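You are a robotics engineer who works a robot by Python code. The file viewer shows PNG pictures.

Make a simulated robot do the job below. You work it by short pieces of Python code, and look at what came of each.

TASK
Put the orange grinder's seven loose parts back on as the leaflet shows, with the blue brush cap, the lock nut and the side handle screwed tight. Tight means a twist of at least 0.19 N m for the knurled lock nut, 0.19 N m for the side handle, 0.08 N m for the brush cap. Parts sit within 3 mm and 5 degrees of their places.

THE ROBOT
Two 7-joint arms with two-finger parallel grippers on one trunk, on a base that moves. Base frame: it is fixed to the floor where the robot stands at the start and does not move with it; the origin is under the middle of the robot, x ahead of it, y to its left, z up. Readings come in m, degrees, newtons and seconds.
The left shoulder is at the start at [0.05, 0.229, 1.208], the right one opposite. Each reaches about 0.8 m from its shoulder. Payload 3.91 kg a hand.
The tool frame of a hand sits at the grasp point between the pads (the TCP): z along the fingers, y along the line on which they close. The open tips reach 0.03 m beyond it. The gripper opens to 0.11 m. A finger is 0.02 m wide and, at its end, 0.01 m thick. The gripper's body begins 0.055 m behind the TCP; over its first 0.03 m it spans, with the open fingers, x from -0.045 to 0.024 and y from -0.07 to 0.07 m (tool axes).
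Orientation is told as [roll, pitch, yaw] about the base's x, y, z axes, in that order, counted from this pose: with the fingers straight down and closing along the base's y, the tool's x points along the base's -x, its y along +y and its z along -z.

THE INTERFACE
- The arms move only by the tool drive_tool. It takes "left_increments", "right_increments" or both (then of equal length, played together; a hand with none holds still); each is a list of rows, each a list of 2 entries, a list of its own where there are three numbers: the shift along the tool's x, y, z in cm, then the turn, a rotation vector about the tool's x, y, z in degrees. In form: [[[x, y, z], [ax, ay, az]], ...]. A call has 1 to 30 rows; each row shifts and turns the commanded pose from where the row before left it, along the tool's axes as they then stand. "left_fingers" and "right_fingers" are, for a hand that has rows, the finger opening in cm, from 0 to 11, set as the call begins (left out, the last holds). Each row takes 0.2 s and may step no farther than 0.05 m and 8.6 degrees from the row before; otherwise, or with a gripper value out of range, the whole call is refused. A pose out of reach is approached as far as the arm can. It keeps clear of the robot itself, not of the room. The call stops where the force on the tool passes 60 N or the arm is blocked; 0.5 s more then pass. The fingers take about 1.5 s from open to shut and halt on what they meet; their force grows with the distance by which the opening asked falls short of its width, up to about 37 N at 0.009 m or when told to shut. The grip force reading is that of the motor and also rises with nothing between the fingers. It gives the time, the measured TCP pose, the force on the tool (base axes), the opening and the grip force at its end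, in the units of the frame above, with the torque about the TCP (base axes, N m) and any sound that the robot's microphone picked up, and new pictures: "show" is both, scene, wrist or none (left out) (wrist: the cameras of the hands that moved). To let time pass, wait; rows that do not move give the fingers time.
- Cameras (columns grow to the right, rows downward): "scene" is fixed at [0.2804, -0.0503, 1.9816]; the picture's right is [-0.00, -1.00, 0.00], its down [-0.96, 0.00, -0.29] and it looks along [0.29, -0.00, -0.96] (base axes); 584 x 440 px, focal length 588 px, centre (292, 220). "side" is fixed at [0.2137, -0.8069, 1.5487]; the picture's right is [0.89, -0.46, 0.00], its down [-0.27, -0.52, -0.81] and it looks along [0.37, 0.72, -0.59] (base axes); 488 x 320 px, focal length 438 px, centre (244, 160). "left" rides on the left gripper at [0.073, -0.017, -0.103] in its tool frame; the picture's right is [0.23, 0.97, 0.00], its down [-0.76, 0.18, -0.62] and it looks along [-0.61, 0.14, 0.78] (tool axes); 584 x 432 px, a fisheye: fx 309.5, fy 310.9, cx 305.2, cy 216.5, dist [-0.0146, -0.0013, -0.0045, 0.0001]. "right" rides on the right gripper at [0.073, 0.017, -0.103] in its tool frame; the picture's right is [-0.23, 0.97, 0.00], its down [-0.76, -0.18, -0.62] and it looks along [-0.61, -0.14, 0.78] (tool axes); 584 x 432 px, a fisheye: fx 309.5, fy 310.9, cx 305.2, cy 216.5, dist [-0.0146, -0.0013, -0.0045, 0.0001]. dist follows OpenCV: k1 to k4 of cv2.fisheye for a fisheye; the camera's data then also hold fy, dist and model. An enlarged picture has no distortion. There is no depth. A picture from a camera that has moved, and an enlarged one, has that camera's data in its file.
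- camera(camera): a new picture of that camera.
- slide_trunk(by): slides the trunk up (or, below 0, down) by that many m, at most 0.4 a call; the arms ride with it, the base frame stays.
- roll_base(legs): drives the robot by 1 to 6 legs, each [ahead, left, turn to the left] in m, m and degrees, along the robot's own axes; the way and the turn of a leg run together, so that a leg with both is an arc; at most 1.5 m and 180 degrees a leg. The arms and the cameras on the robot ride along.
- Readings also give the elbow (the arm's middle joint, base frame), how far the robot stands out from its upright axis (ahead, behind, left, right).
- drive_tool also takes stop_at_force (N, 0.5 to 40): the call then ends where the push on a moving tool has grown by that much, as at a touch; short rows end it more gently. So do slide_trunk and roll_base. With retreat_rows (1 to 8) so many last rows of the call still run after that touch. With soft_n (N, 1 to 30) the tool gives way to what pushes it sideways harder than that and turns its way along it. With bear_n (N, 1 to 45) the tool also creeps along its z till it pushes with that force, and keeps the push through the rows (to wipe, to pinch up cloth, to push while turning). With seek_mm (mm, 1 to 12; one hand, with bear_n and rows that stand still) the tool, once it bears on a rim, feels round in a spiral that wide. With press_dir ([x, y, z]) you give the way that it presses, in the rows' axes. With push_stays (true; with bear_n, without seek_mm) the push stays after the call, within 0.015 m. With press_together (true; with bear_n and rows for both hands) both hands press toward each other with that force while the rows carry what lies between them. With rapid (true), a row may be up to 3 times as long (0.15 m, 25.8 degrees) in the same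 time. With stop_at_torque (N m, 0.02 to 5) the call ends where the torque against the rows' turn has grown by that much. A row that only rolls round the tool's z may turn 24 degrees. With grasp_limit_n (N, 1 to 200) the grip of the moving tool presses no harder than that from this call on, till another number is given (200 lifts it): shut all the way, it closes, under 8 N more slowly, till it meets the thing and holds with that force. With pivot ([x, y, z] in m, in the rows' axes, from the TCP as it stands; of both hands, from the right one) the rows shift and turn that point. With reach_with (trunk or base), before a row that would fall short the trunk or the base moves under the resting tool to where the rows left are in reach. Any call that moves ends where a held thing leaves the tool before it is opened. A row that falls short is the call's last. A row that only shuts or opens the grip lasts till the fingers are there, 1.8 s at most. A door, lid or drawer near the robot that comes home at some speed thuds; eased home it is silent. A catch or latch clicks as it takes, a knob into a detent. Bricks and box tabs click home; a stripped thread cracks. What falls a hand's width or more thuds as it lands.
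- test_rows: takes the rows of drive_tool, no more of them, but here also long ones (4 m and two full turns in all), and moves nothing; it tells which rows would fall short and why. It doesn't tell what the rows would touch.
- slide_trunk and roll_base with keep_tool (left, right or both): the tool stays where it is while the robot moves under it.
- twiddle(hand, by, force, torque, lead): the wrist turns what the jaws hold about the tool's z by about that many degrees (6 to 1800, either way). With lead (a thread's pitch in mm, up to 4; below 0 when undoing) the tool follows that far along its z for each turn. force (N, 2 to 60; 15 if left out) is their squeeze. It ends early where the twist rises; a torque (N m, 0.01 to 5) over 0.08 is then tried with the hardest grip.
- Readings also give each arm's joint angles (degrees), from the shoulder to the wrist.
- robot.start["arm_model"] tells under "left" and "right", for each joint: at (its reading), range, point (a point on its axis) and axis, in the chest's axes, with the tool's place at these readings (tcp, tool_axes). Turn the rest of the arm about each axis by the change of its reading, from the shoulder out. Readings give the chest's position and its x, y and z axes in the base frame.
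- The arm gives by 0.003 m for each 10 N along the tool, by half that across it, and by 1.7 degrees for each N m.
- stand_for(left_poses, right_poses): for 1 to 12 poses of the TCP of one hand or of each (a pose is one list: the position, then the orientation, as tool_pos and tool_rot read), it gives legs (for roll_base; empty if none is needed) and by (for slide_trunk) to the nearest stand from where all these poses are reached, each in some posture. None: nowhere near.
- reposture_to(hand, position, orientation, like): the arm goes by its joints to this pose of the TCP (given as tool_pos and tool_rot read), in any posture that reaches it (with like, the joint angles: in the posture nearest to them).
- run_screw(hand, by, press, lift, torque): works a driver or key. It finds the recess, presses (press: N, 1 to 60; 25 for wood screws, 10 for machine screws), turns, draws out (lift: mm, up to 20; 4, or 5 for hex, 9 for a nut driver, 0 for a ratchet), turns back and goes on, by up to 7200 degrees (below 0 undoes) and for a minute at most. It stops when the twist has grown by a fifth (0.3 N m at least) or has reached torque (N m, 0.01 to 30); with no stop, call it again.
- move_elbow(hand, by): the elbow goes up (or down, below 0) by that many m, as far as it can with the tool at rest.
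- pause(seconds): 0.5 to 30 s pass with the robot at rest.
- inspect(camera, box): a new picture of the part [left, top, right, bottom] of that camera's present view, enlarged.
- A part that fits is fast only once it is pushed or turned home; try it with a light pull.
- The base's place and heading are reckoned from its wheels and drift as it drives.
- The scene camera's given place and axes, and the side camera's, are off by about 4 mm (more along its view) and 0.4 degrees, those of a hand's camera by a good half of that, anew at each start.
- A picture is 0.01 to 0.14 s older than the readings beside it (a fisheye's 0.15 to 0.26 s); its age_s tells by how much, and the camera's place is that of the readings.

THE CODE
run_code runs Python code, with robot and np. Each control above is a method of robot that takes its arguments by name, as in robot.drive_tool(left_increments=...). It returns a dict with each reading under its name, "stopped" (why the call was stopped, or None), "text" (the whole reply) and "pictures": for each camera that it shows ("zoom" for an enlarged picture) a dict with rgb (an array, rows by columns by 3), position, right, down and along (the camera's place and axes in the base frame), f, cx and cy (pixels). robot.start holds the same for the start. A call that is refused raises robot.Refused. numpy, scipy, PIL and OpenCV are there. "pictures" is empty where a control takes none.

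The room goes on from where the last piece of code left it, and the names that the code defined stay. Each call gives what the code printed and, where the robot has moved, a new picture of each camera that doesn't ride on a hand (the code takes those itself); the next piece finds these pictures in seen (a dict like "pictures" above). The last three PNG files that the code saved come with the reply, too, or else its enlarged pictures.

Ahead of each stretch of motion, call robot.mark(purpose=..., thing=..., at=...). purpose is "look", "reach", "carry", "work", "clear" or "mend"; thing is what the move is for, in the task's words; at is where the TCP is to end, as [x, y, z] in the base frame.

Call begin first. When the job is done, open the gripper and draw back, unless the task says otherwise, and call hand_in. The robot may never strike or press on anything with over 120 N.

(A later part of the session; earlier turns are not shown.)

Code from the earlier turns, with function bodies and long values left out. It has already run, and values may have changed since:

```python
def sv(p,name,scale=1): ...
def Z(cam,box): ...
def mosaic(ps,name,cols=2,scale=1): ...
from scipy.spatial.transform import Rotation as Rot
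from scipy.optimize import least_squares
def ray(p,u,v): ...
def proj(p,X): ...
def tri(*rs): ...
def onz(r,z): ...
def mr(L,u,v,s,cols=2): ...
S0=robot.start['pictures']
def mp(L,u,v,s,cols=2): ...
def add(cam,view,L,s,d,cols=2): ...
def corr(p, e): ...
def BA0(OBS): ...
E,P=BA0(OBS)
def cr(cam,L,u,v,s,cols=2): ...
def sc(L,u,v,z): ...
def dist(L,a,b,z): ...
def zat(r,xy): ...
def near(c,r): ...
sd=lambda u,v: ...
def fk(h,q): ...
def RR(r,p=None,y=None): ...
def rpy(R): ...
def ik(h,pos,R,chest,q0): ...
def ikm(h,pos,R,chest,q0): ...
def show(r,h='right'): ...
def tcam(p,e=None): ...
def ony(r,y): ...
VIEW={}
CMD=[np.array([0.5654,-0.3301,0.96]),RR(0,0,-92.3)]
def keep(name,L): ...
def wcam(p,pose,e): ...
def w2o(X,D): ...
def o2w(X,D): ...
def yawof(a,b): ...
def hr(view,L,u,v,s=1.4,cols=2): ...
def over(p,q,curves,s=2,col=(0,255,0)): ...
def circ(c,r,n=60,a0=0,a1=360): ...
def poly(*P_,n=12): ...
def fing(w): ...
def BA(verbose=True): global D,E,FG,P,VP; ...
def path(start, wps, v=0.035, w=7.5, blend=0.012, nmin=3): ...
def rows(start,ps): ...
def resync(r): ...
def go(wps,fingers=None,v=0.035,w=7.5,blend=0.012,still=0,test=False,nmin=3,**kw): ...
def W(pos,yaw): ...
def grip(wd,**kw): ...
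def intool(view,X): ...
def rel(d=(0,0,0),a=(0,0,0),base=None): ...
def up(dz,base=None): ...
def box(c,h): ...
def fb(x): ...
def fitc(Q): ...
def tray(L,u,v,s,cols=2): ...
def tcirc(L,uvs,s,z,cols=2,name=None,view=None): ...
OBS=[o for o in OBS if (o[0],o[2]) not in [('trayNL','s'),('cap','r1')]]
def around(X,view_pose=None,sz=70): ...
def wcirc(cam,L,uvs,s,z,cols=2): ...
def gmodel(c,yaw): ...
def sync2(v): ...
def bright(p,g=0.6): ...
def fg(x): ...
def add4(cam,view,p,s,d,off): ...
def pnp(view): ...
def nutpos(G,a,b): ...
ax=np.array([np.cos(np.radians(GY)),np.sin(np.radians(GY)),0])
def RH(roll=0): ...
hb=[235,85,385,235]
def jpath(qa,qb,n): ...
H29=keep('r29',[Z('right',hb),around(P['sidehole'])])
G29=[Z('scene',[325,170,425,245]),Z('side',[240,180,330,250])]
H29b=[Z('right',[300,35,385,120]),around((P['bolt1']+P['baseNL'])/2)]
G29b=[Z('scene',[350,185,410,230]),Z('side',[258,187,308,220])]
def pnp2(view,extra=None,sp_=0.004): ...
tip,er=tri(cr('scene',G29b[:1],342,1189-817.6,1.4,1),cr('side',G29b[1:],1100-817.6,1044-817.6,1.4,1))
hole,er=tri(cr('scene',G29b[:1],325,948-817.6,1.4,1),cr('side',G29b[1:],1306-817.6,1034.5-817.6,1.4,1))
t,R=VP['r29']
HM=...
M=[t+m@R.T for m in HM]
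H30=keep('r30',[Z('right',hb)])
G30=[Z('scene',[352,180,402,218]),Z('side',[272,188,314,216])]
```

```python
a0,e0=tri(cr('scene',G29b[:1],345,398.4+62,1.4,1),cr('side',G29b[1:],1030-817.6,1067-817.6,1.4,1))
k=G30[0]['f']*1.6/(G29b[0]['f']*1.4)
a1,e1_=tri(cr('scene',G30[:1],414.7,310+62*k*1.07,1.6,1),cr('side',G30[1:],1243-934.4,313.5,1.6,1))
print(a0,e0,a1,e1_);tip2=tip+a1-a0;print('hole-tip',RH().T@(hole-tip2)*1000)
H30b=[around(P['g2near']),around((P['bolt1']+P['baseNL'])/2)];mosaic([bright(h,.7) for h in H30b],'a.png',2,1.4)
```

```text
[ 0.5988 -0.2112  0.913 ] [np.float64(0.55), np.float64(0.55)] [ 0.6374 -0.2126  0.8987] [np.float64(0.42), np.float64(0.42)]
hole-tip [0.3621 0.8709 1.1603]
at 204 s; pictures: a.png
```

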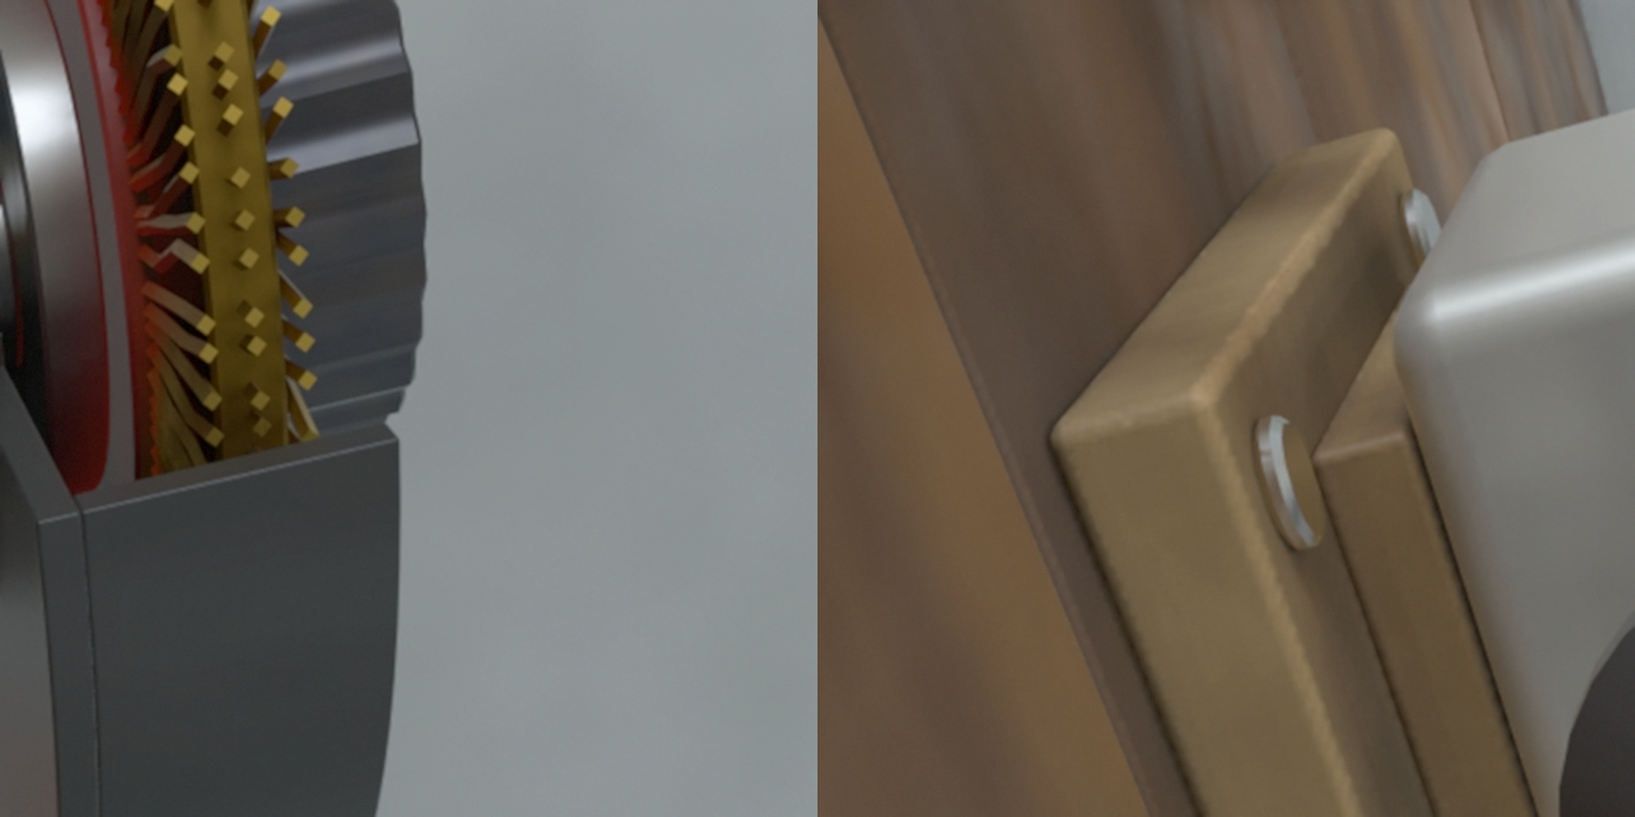

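```python
add('right','r30',H30b,1.4,{'g2near':(398,439),'baseNL':(1199,398),'bolt1':(1300,482)});pnp2('r30')
eb=intool('r30',hole)-intool('r29',tip);ea=RH().T@(hole-tip2);print(eb,ea)
e=(ea+eb)/2
r=go([rel([e[0],e[1],0.0002]),rel([e[0],e[1],0.011])],v=0.0015,blend=0.0001,stop_at_force=4)
H31=keep('r31',[Z('right',hb)]);sync2('r31')
G31=[Z('scene',[352,180,402,218]),Z('side',[272,188,314,216])]
mosaic([bright(h,.7) for h in G31],'a.png',2,1.6);mosaic([bright(h,.7) for h in H30+H31],'b.png',2,1.4)
```

```text
r30 [ 0.5512 -0.2088  0.8982] [ 90.1233   0.2695 -92.3239] max res 2.3
[ 0.0003 -0.      0.0016] [0.0004 0.0009 0.0012]
t 206.2 stopped: stopped in row 8 (right hand): the force on the tool changed by as much as was asked; the commanded pose now lies on the row's line, as far along as the tool got
   tool_pos [0.5557, -0.2066, 0.8988]   tool_rot [90.0, 0.3, -92.2]   wrist_force [-1.2, -0.4, -0.1]   wrist_torque [-0.01, 0.08, 0.02]   gripper_width 0.0285   grip_force 36.5   joint angles [59.2, 60.7, -115.4, 104.4, -54.5, -71.9, -133.8]   elbow [0.2559, -0.378, 1.1132]  chest [0.0645, 0.112, 1.2054]
  >> ["right joints allow a turn about the tool's z of: [310.0, -40.0]", "stopped in row 8 (right hand): the force on the tool changed by as much as was asked; the commanded pose now lies on the row's line, as far along as the tool got"]
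   read-cmd mm [-5.1404 -0.1698 -0.8616]
r31 cmd [ 0.5557 -0.2066  0.8988] [ 90.    0.3 -92.2] by cam [ 0.5564 -0.2087  0.8977] [ 89.9615   0.0645 -92.3098]
at 206 s; pictures: scene, side, a.png, b.png
```

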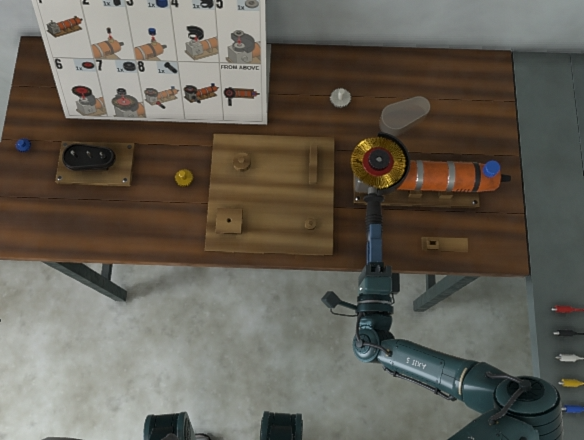

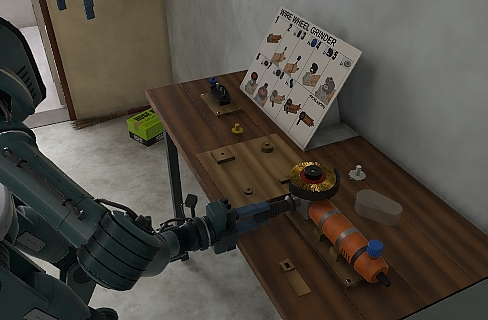

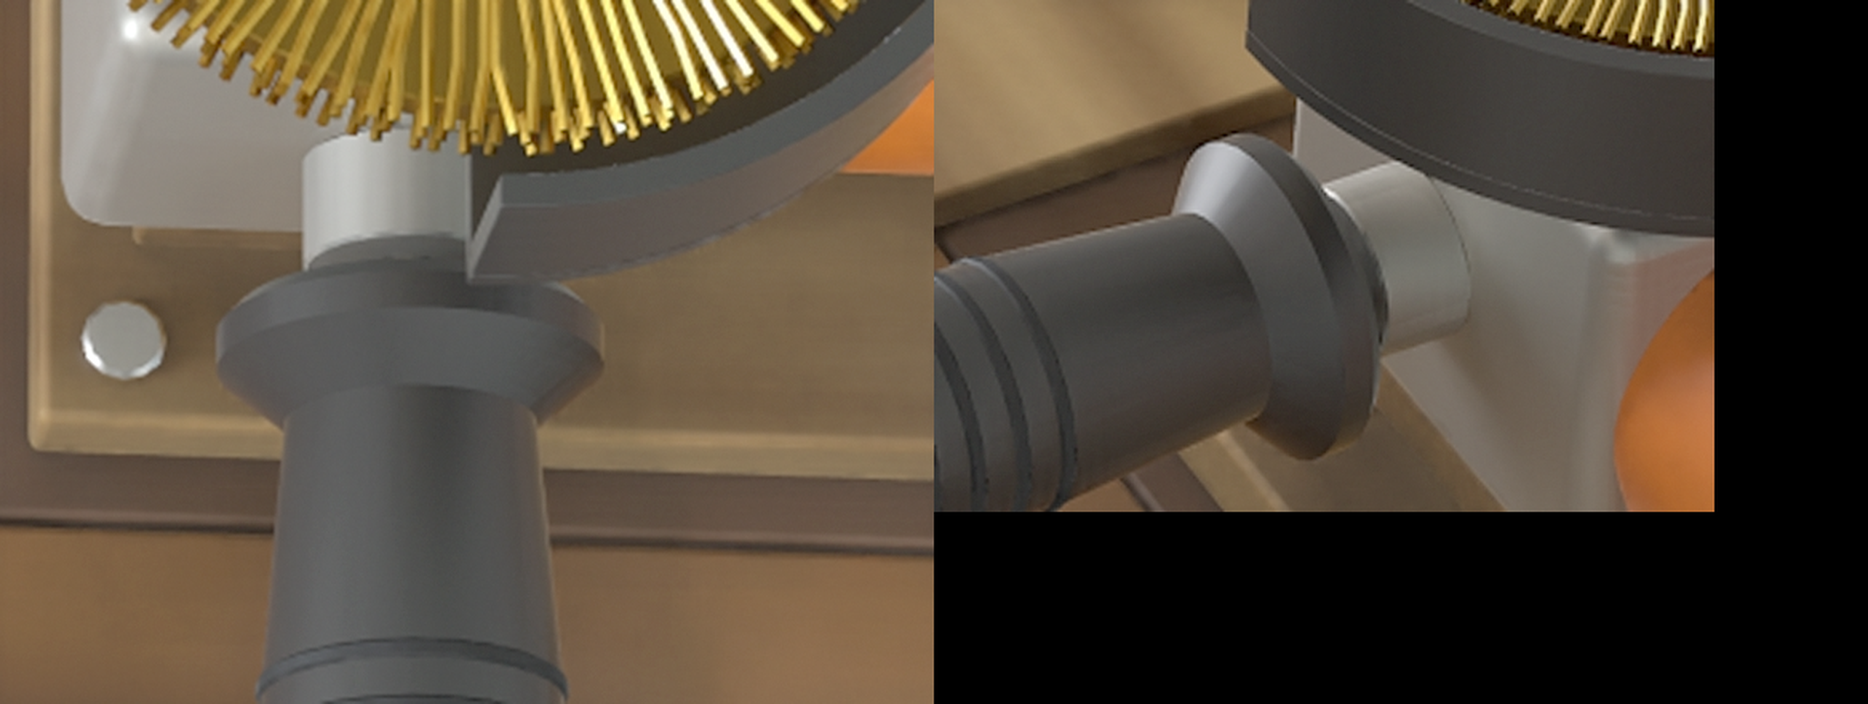

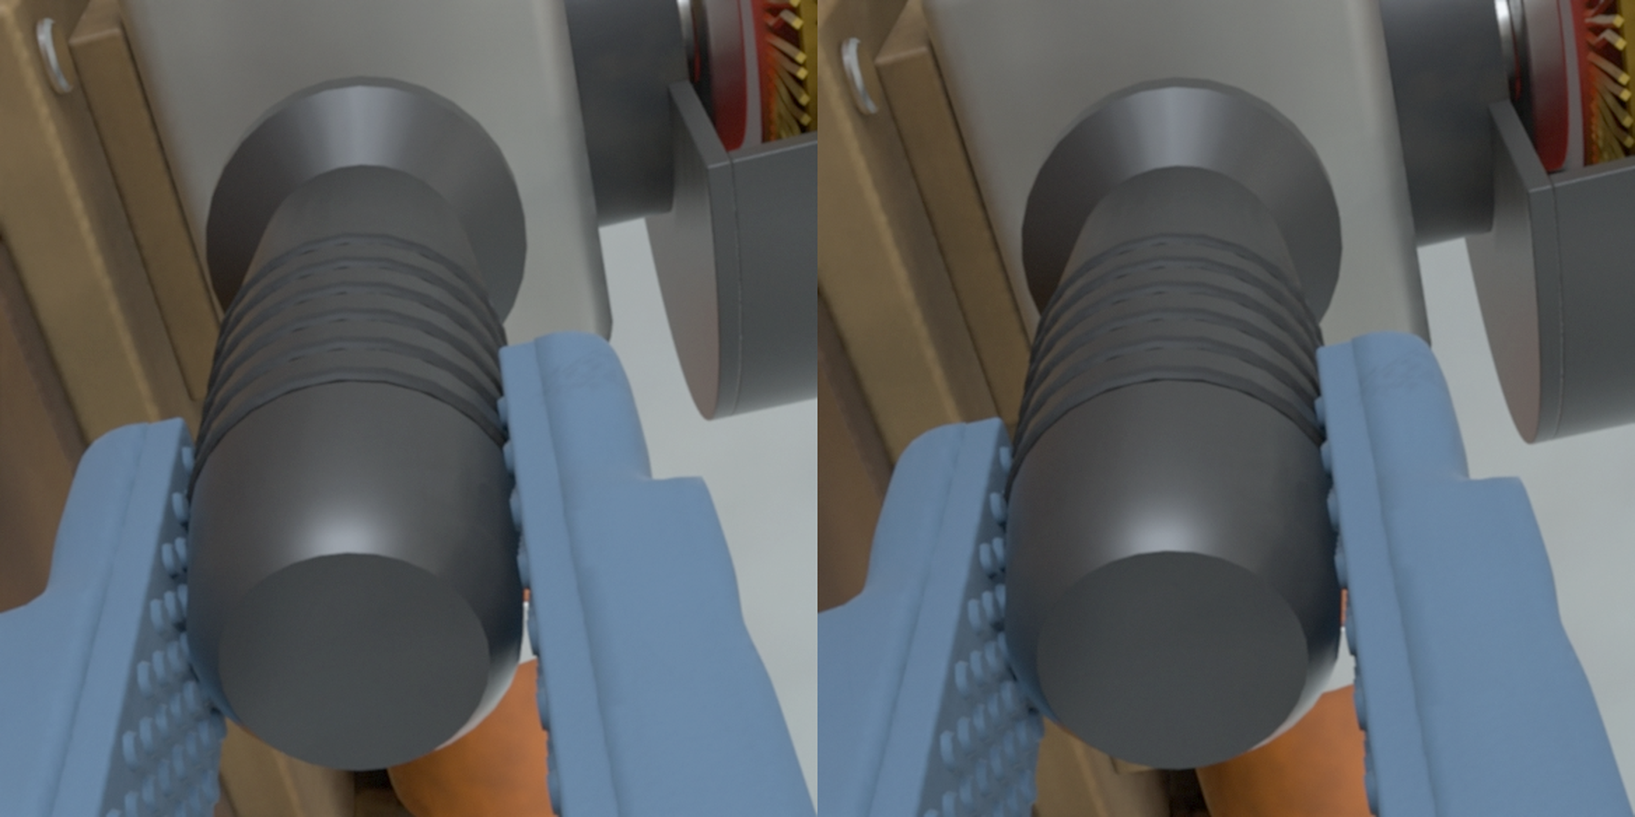

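```python
rw=[[[0,0,0],[0,0,15]]]*20
print(robot.test_rows(right_increments=rw)['text'])
robot.mark(purpose='work',thing='side handle',at=list(rel([0,0,0.006])[0]))
r=robot.drive_tool(right_increments=rw,bear_n=3,stop_at_torque=0.17);show(r)
H32=keep('r32',[Z('right',hb)]);sync2('r32')
G32=[Z('scene',[352,180,402,218]),Z('side',[272,188,314,216]),Z('scene',[320,220,430,303]),Z('side',[195,185,305,260])]
mosaic([bright(h,.7) for h in G32],'a.png',2,1.6);mosaic([bright(h,.7) for h in H31+H32],'b.png',2,1.4)
```

```text
every row is in reach
t 210.7 stopped: None
   tool_pos [0.5571, -0.2056, 0.898]   tool_rot [90.1, -59.6, -92.3]   wrist_force [-2.3, 3.0, -2.3]   wrist_torque [-0.02, 0.11, -0.03]   gripper_width 0.0285   grip_force 37.4   joint angles [19.7, 60.6, -64.9, 104.2, -64.3, -54.8, 155.4]   elbow [0.1774, -0.3789, 1.0517]  chest [0.0645, 0.112, 1.2054]
  >> ["right joints allow a turn about the tool's z of: [20.0, -340.0]"]
r32 cmd [ 0.556  -0.2076  0.8983] [ 89.9807   0.1823 -92.2549] by cam [ 0.5586 -0.2077  0.8986] [ 90.0773 -59.5666 -92.199 ]
at 211 s; pictures: scene, side, a.png, b.png
```

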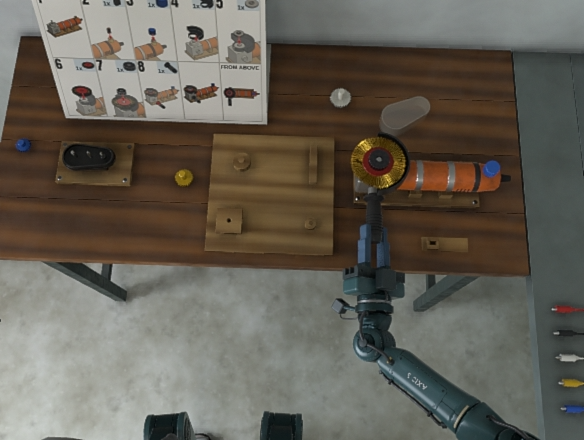

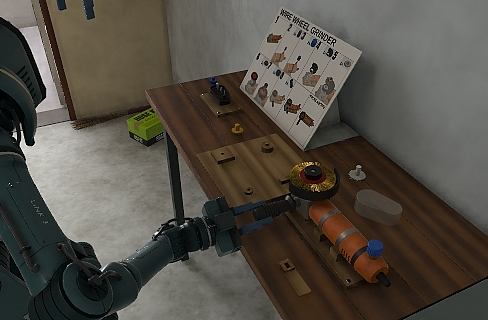

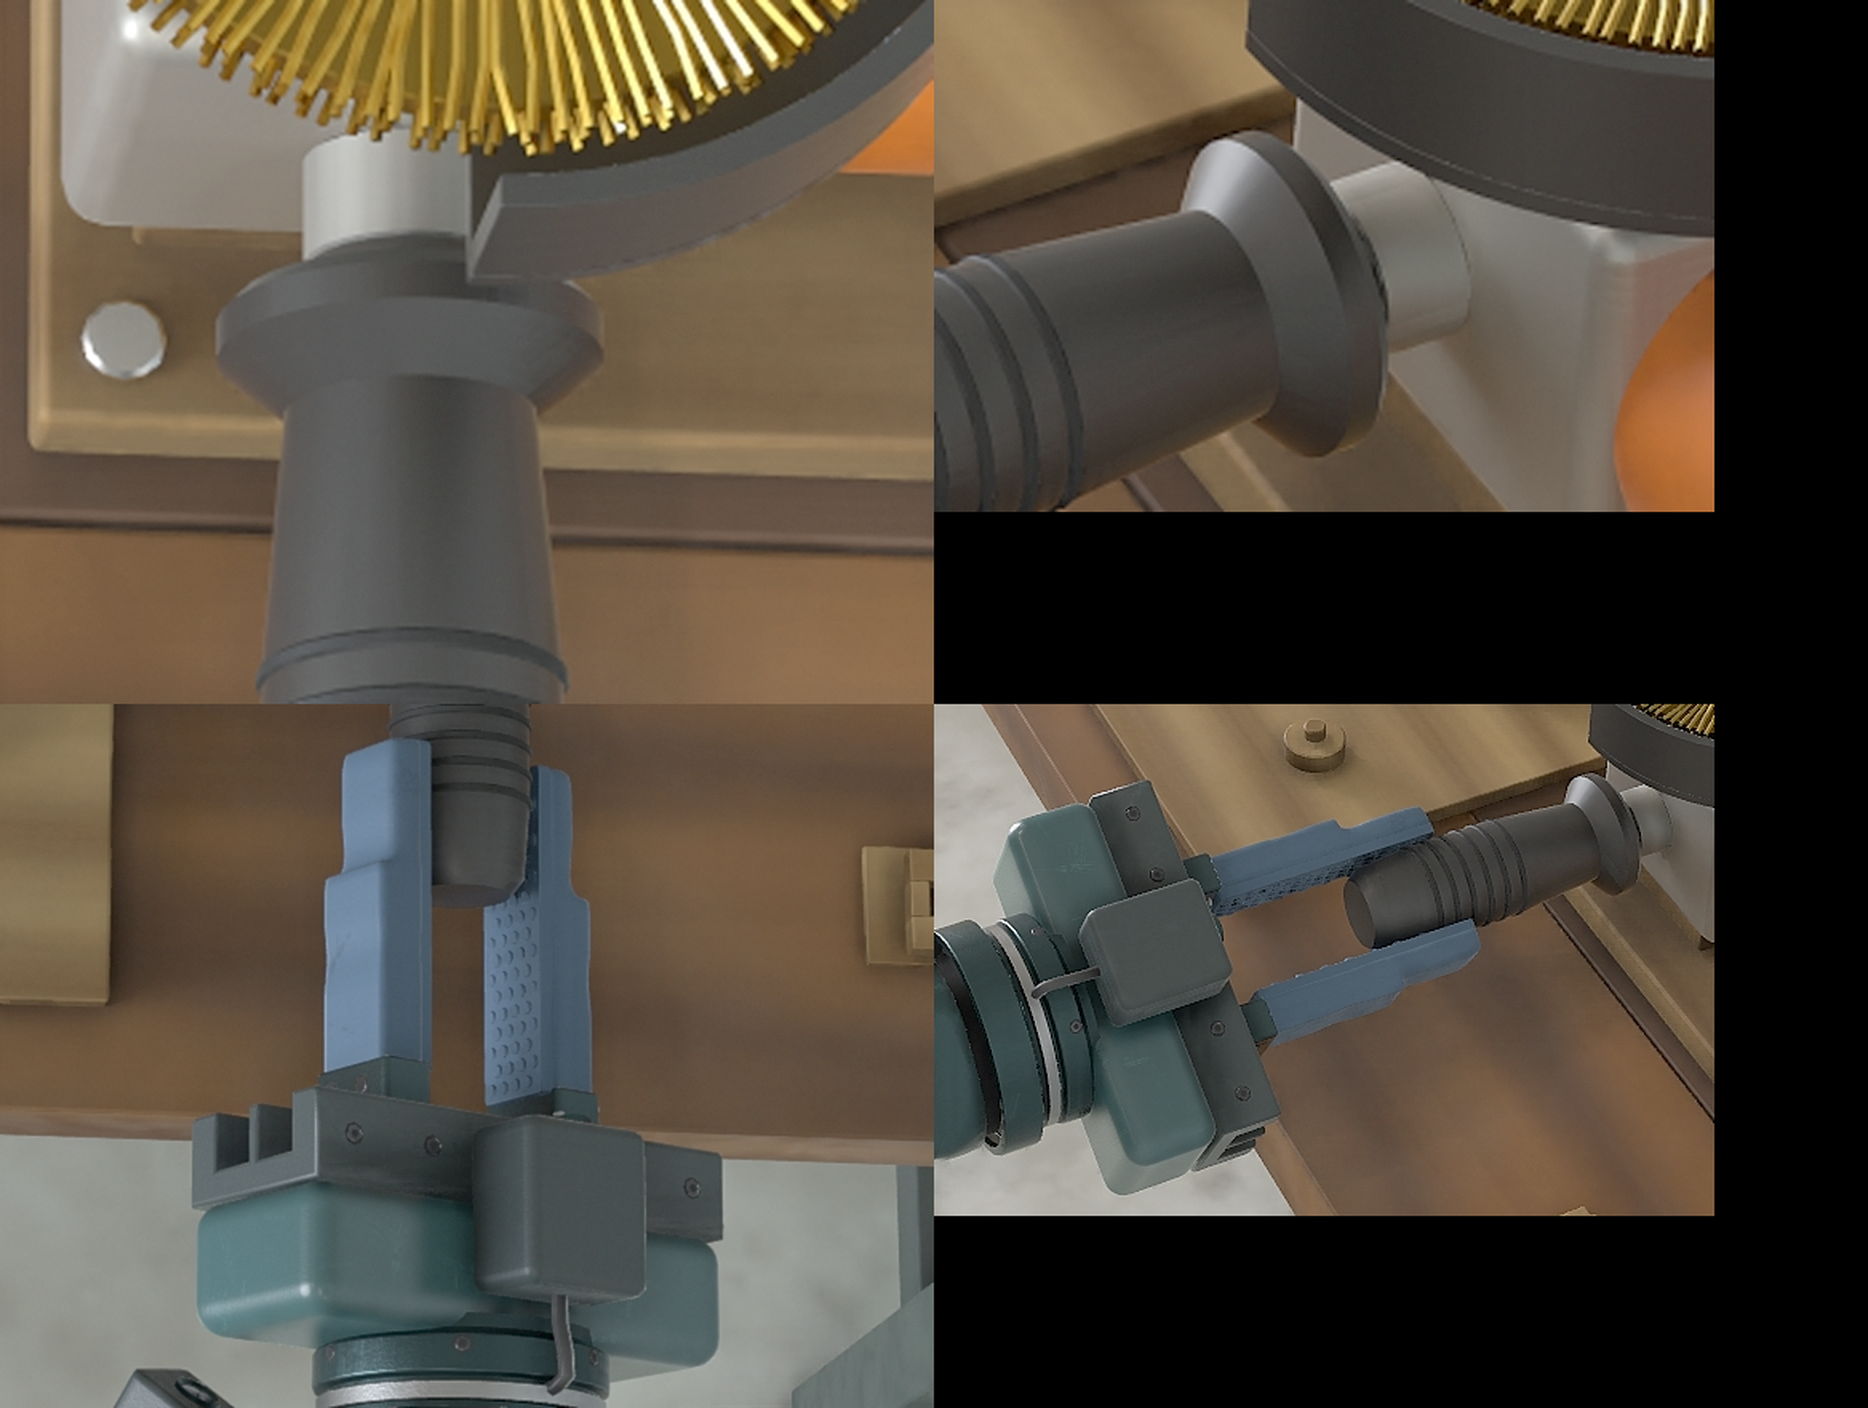

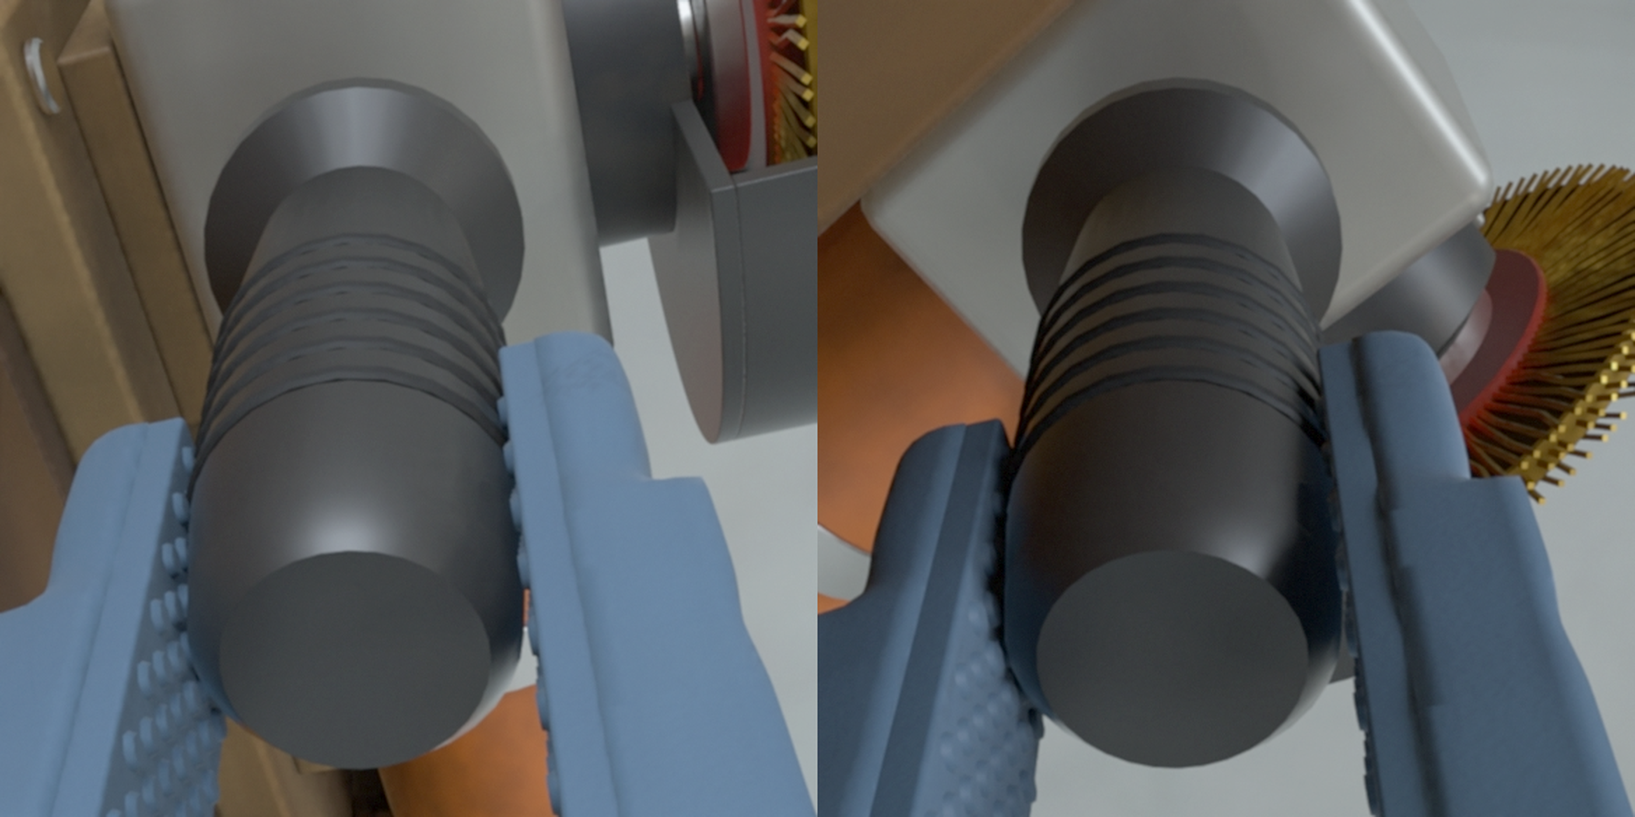

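```python
r=robot.twiddle(hand='right',by=1600,force=20,torque=0.28,lead=1.25);show(r)
H33=keep('r33',[Z('right',hb)]);sync2('r33')
G33=[Z('scene',[352,180,402,218]),Z('side',[272,188,314,216]),Z('scene',[320,220,430,303]),Z('side',[195,185,305,260])]
mosaic([bright(h,.7) for h in G33],'a.png',2,1.6);mosaic([bright(h,.7) for h in H32+H33],'b.png',2,1.4)
```

```text
t 269.1 stopped: the twist at the wrist rose to the torque asked for
   tool_pos [0.5583, -0.207, 0.8983]   tool_rot [90.2, 47.8, -91.2]   wrist_force [0.1, 0.7, 0.0]   wrist_torque [0.0, -0.01, -0.01]   gripper_width 0.0447   grip_force 0.1   joint angles [0.8, 52.4, -38.0, 103.8, -70.9, -41.2, -103.3]   elbow [0.1335, -0.3539, 1.0062]  chest [0.0645, 0.112, 1.2054]
  >> ['fingers rolled: 1121.0', 'strokes: 10', 'stopped: the twist at the wrist rose to the torque asked for']
r33 cmd [ 0.5578 -0.2067  0.8983] [ 90.0886 -59.5833 -92.2495] by cam [ 0.5586 -0.2078  0.8986] [ 90.12    47.7609 -91.2855]
at 269 s; pictures: scene, side, a.png, b.png
```

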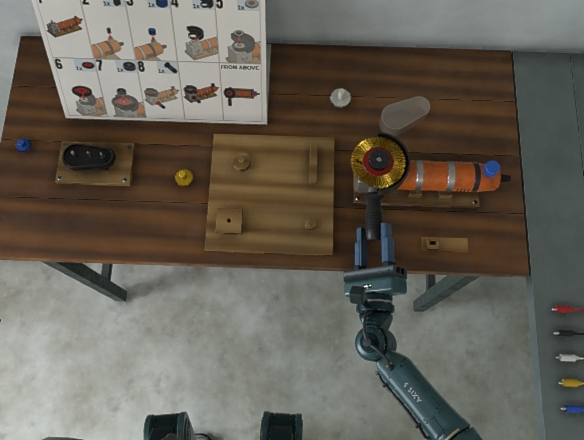

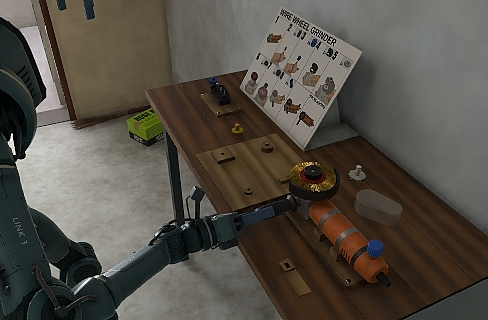

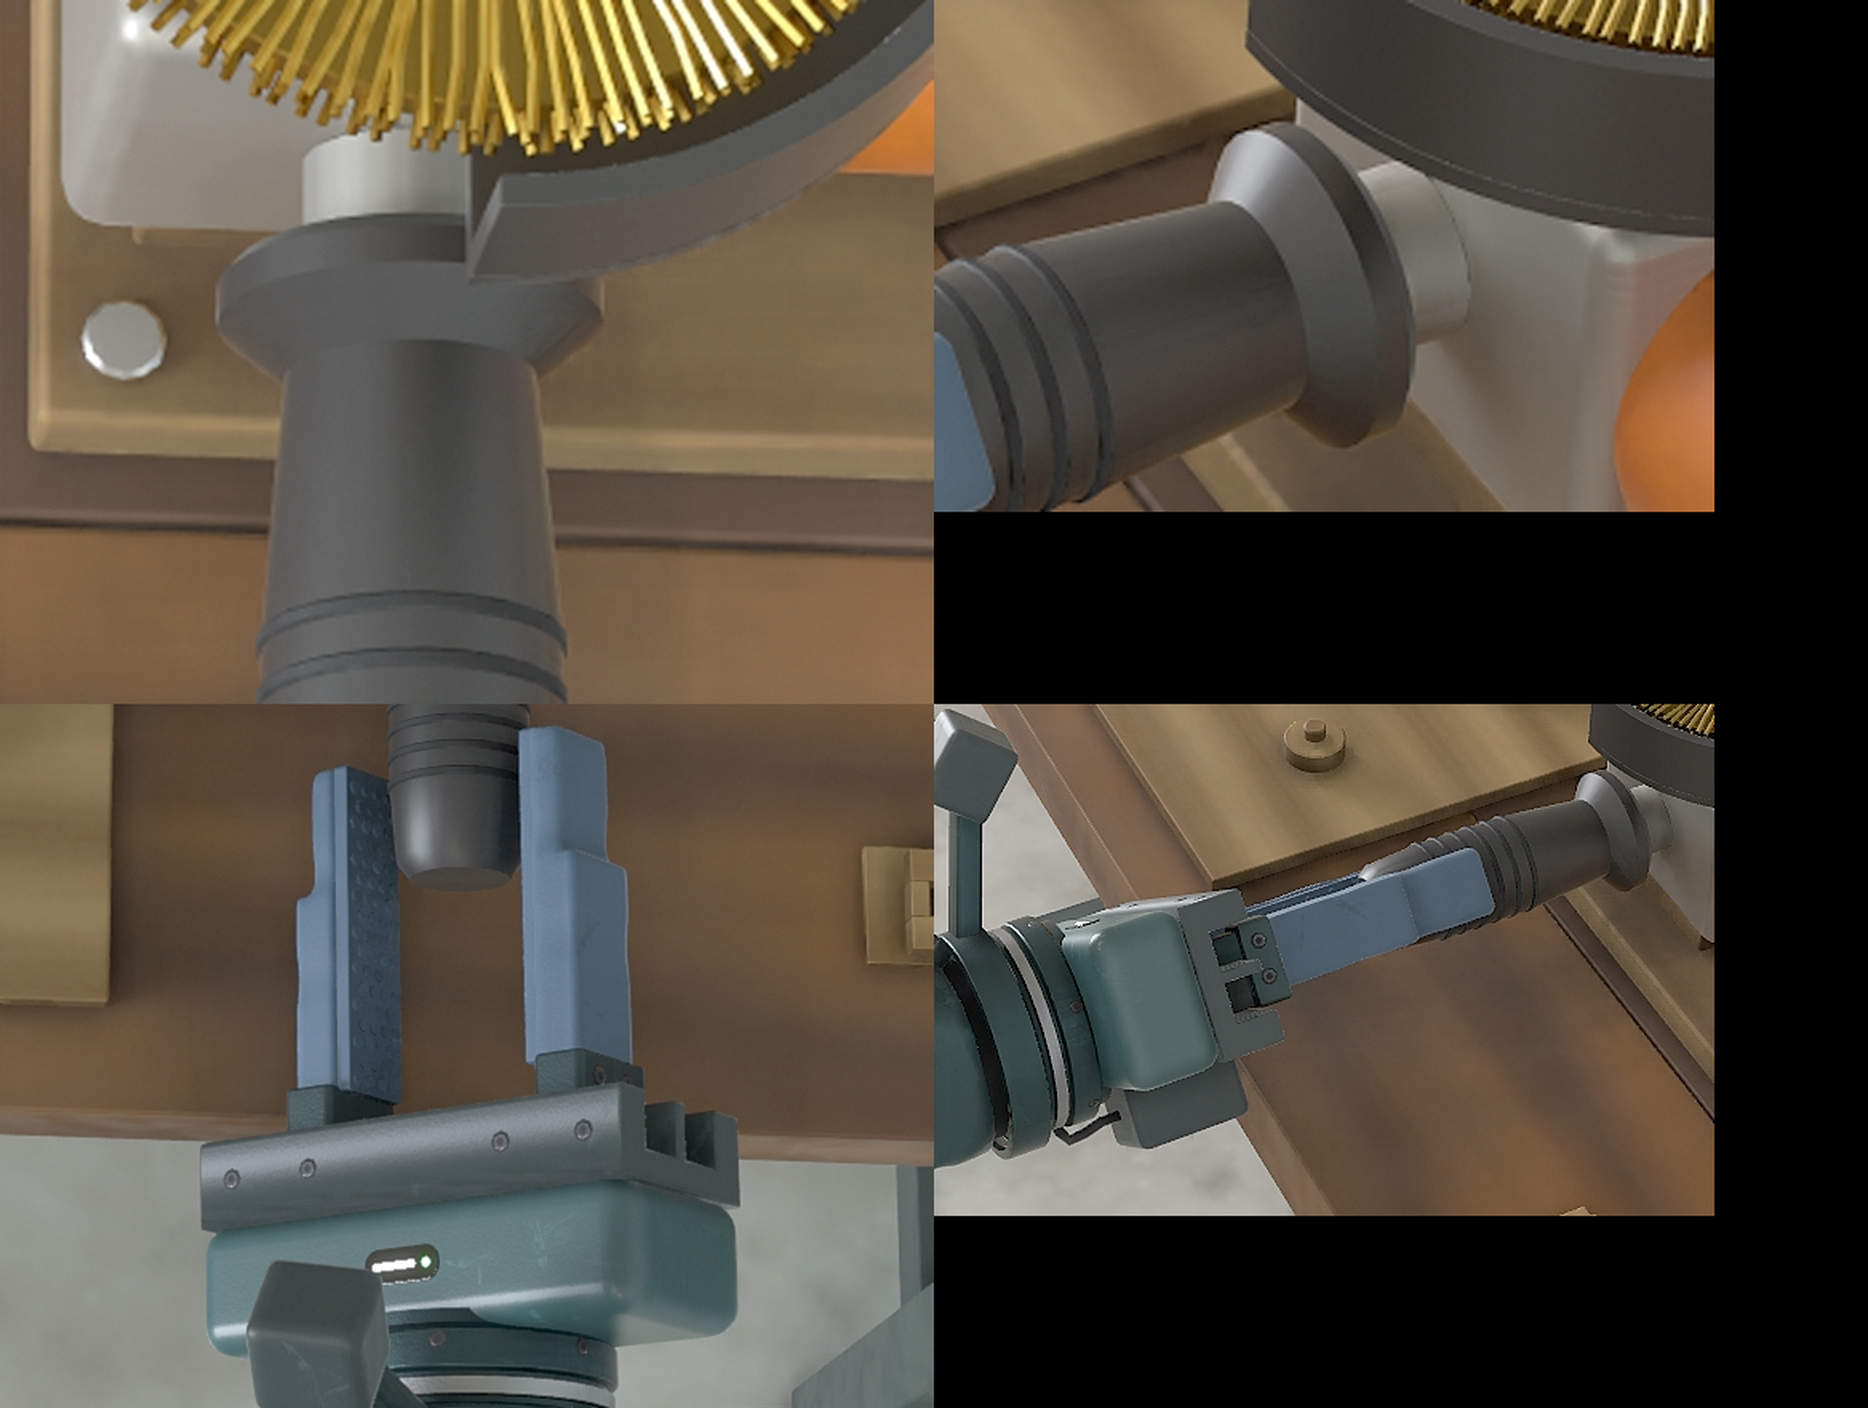

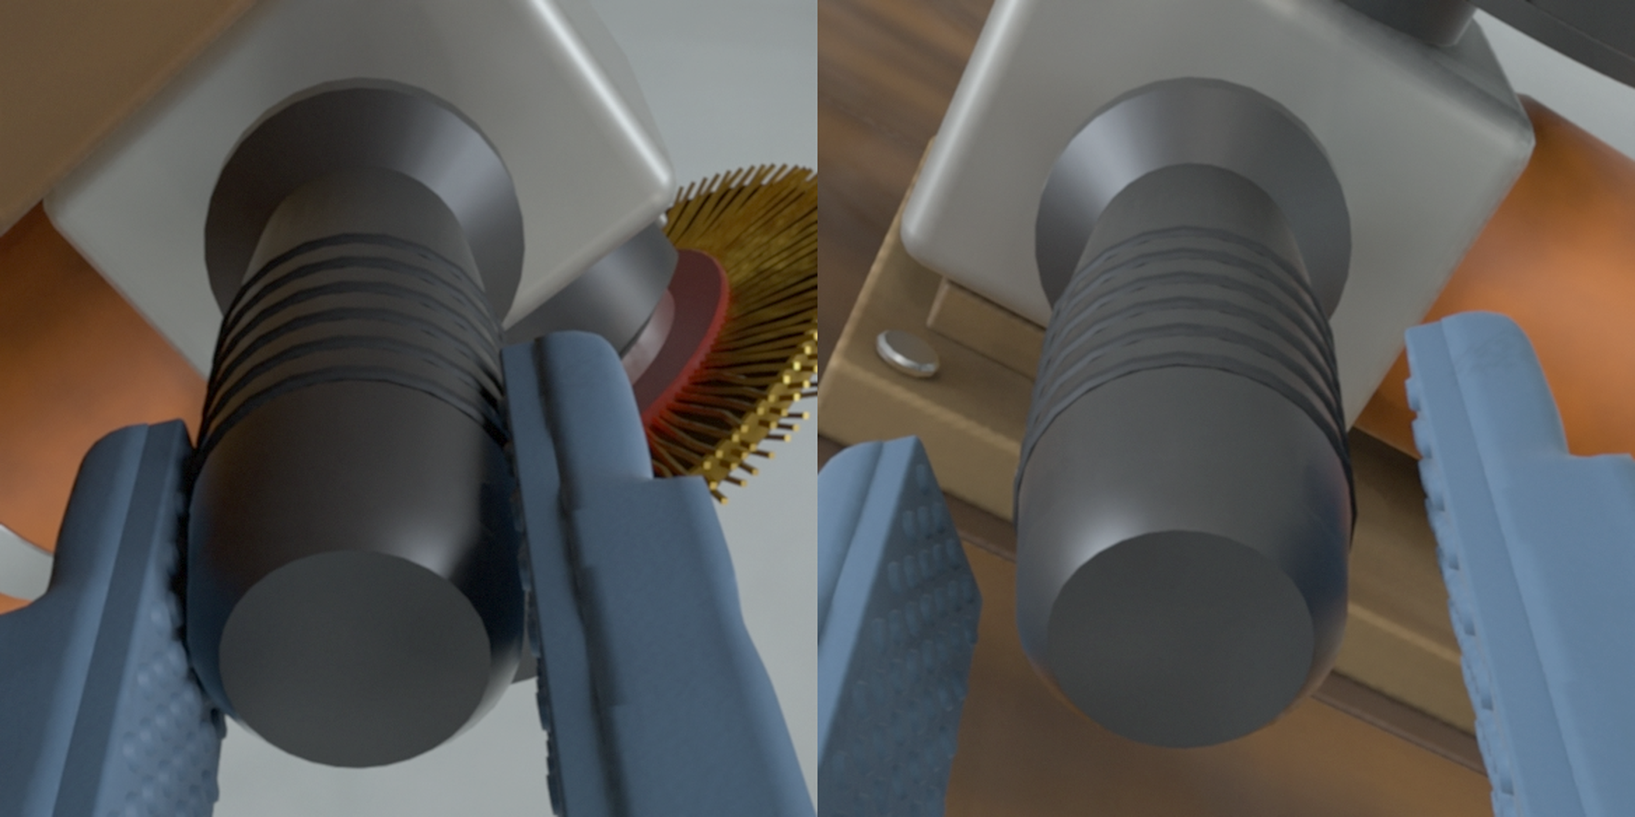

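```python
tg=(CMD[0]-0.11*ax,CMD[1])
robot.mark(purpose='clear',thing='side handle',at=list(tg[0]))
r=go([tg],v=0.03)
GF=[Z('scene',[340,115,520,250]),Z('side',[245,150,400,295]),Z('scene',[335,128,435,245]),Z('side',[350,228,400,268])]
mosaic([bright(h,.75) for h in GF],'a.png',2,1.6)
s1=robot.camera(camera='scene')['pictures']['scene']
mosaic([S0['scene'],s1],'b.png',2,1.4)
a3,_=tri(cr('scene',G33[:1],409.5,213+62*k*1.07,1.6,1),cr('side',G33[1:],(1277+1348)/2+1-934.4,(121+447)/2,1.6,1))
print('stud tip past the boss face (side, up, in) mm',RH().T@(tip+a3-a0-hole)*1000)
```

```text
t 270.7 stopped: None
   tool_pos [0.4499, -0.2035, 0.8988]   tool_rot [90.2, 47.7, -91.2]   wrist_force [-0.5, -0.1, 0.2]   wrist_torque [0.02, 0.0, -0.01]   gripper_width 0.0447   grip_force 0.1   joint angles [-18.3, 61.9, -37.6, 117.8, -79.0, -55.6, -98.0]   elbow [0.0841, -0.3859, 1.054]  chest [0.0645, 0.112, 1.2054]
  >> ["right joints allow a turn about the tool's z of: [270.0, -70.0]"]
   read-cmd mm [ 1.3713 -0.3437  0.3643]
stud tip past the boss face (side, up, in) mm [ 0.2291 -0.4631  9.1767]
at 271 s; pictures: scene, side, a.png, b.png
```

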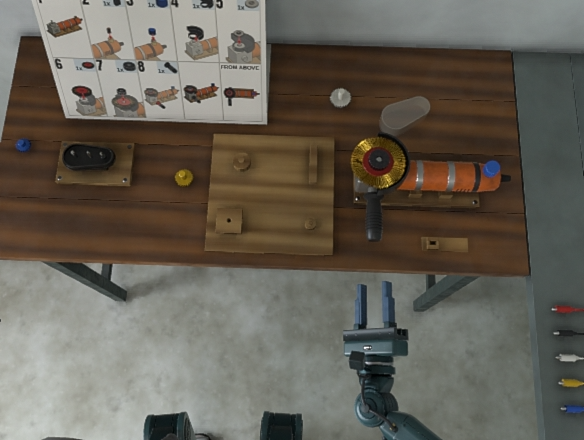

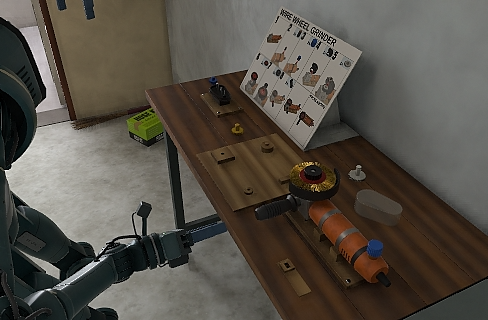

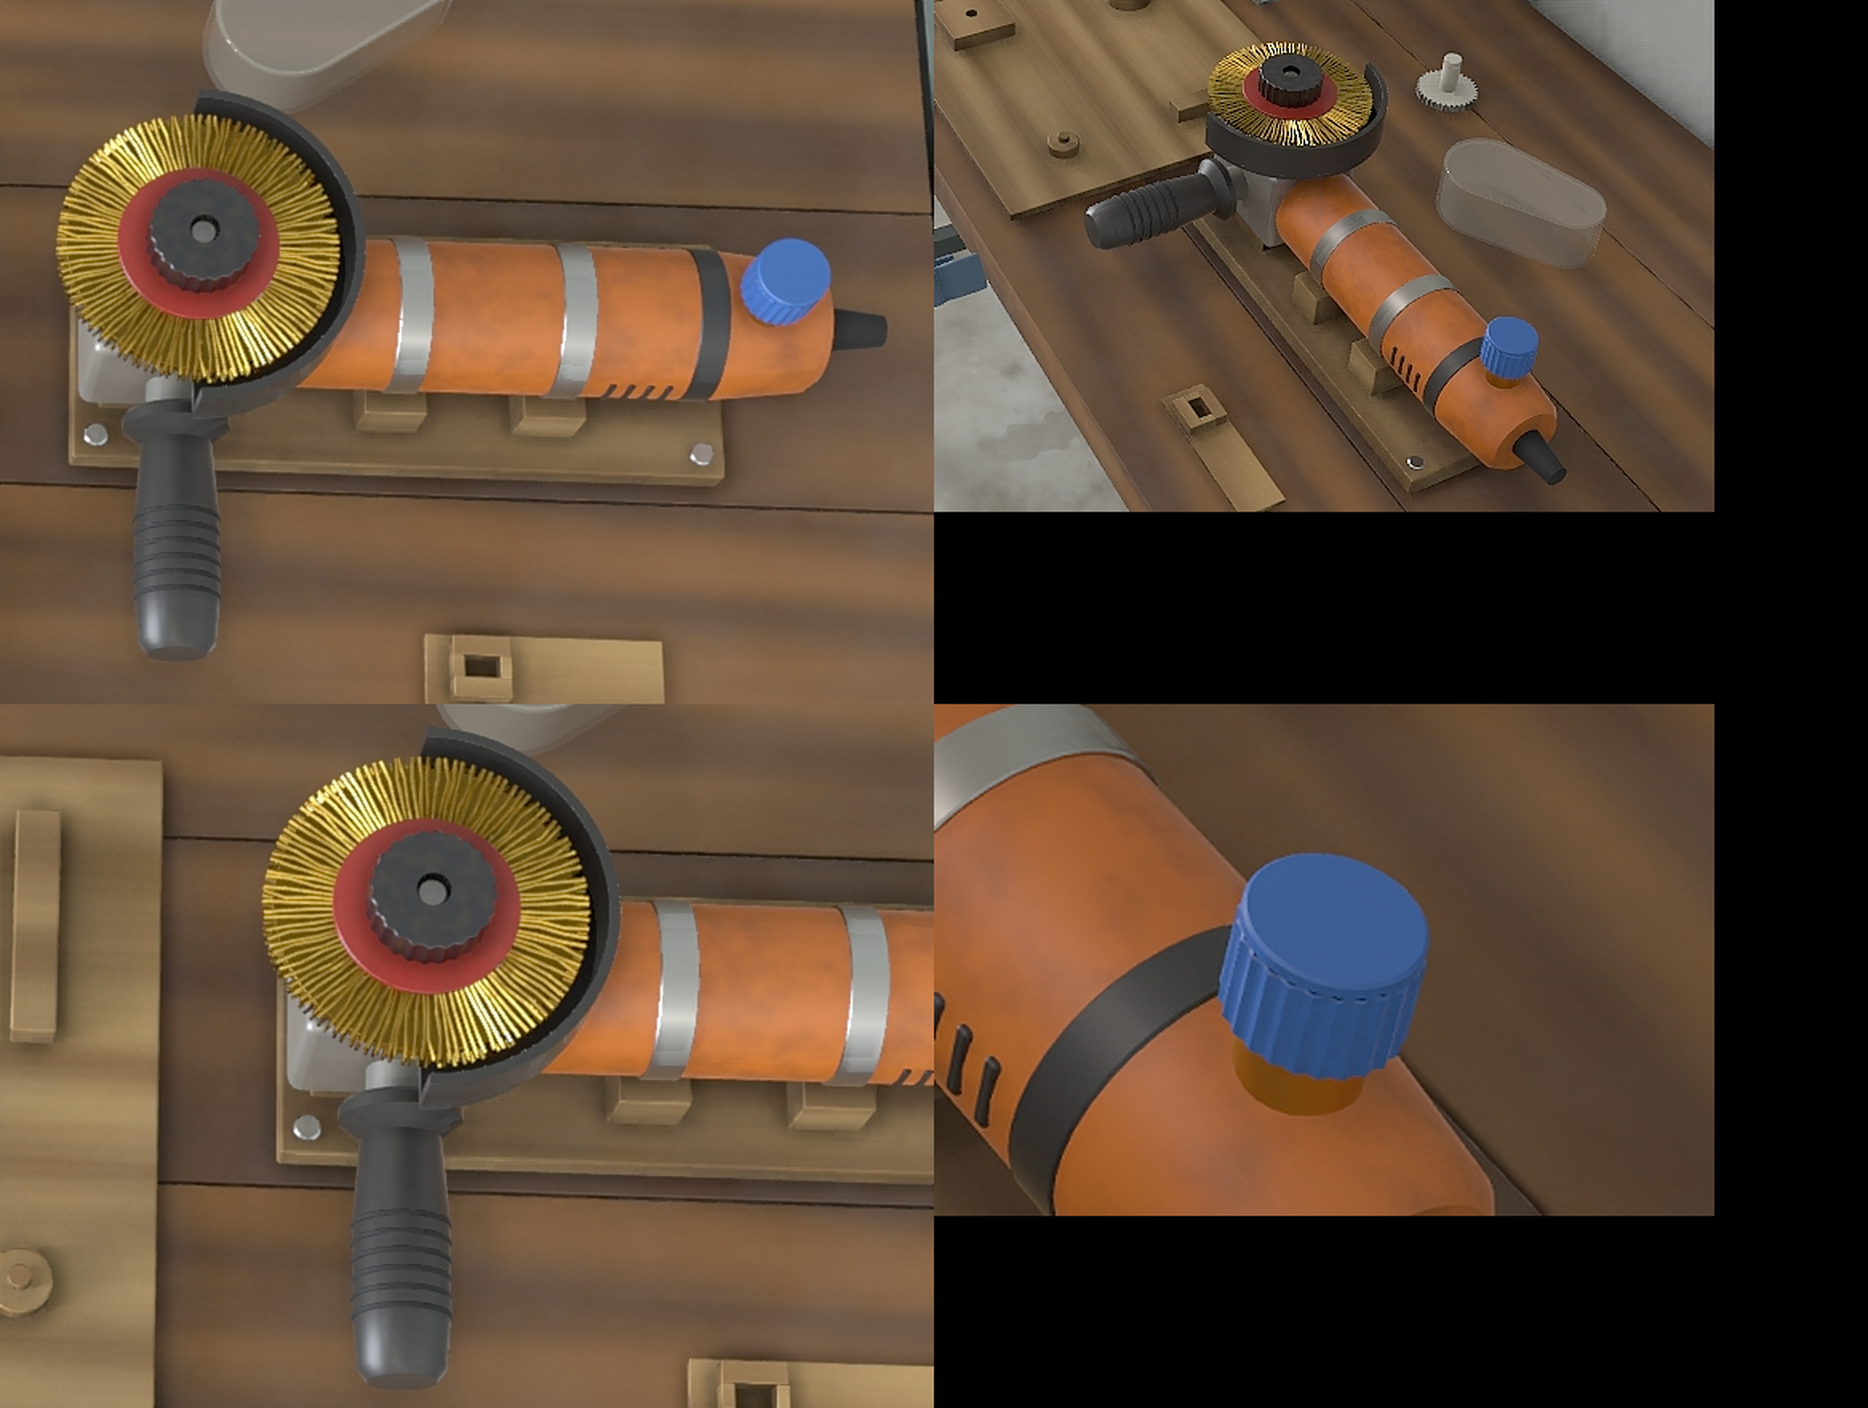

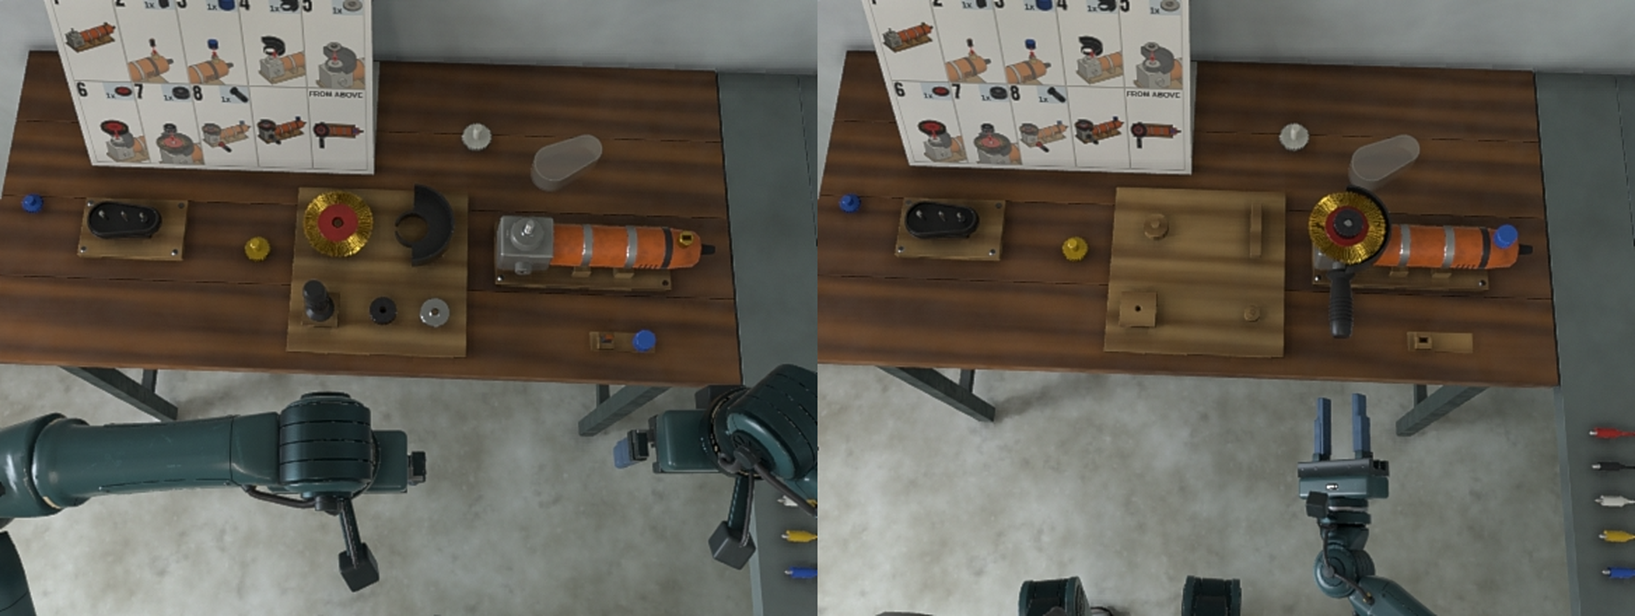

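Request:
hand_in()

```text
Handed in.
```

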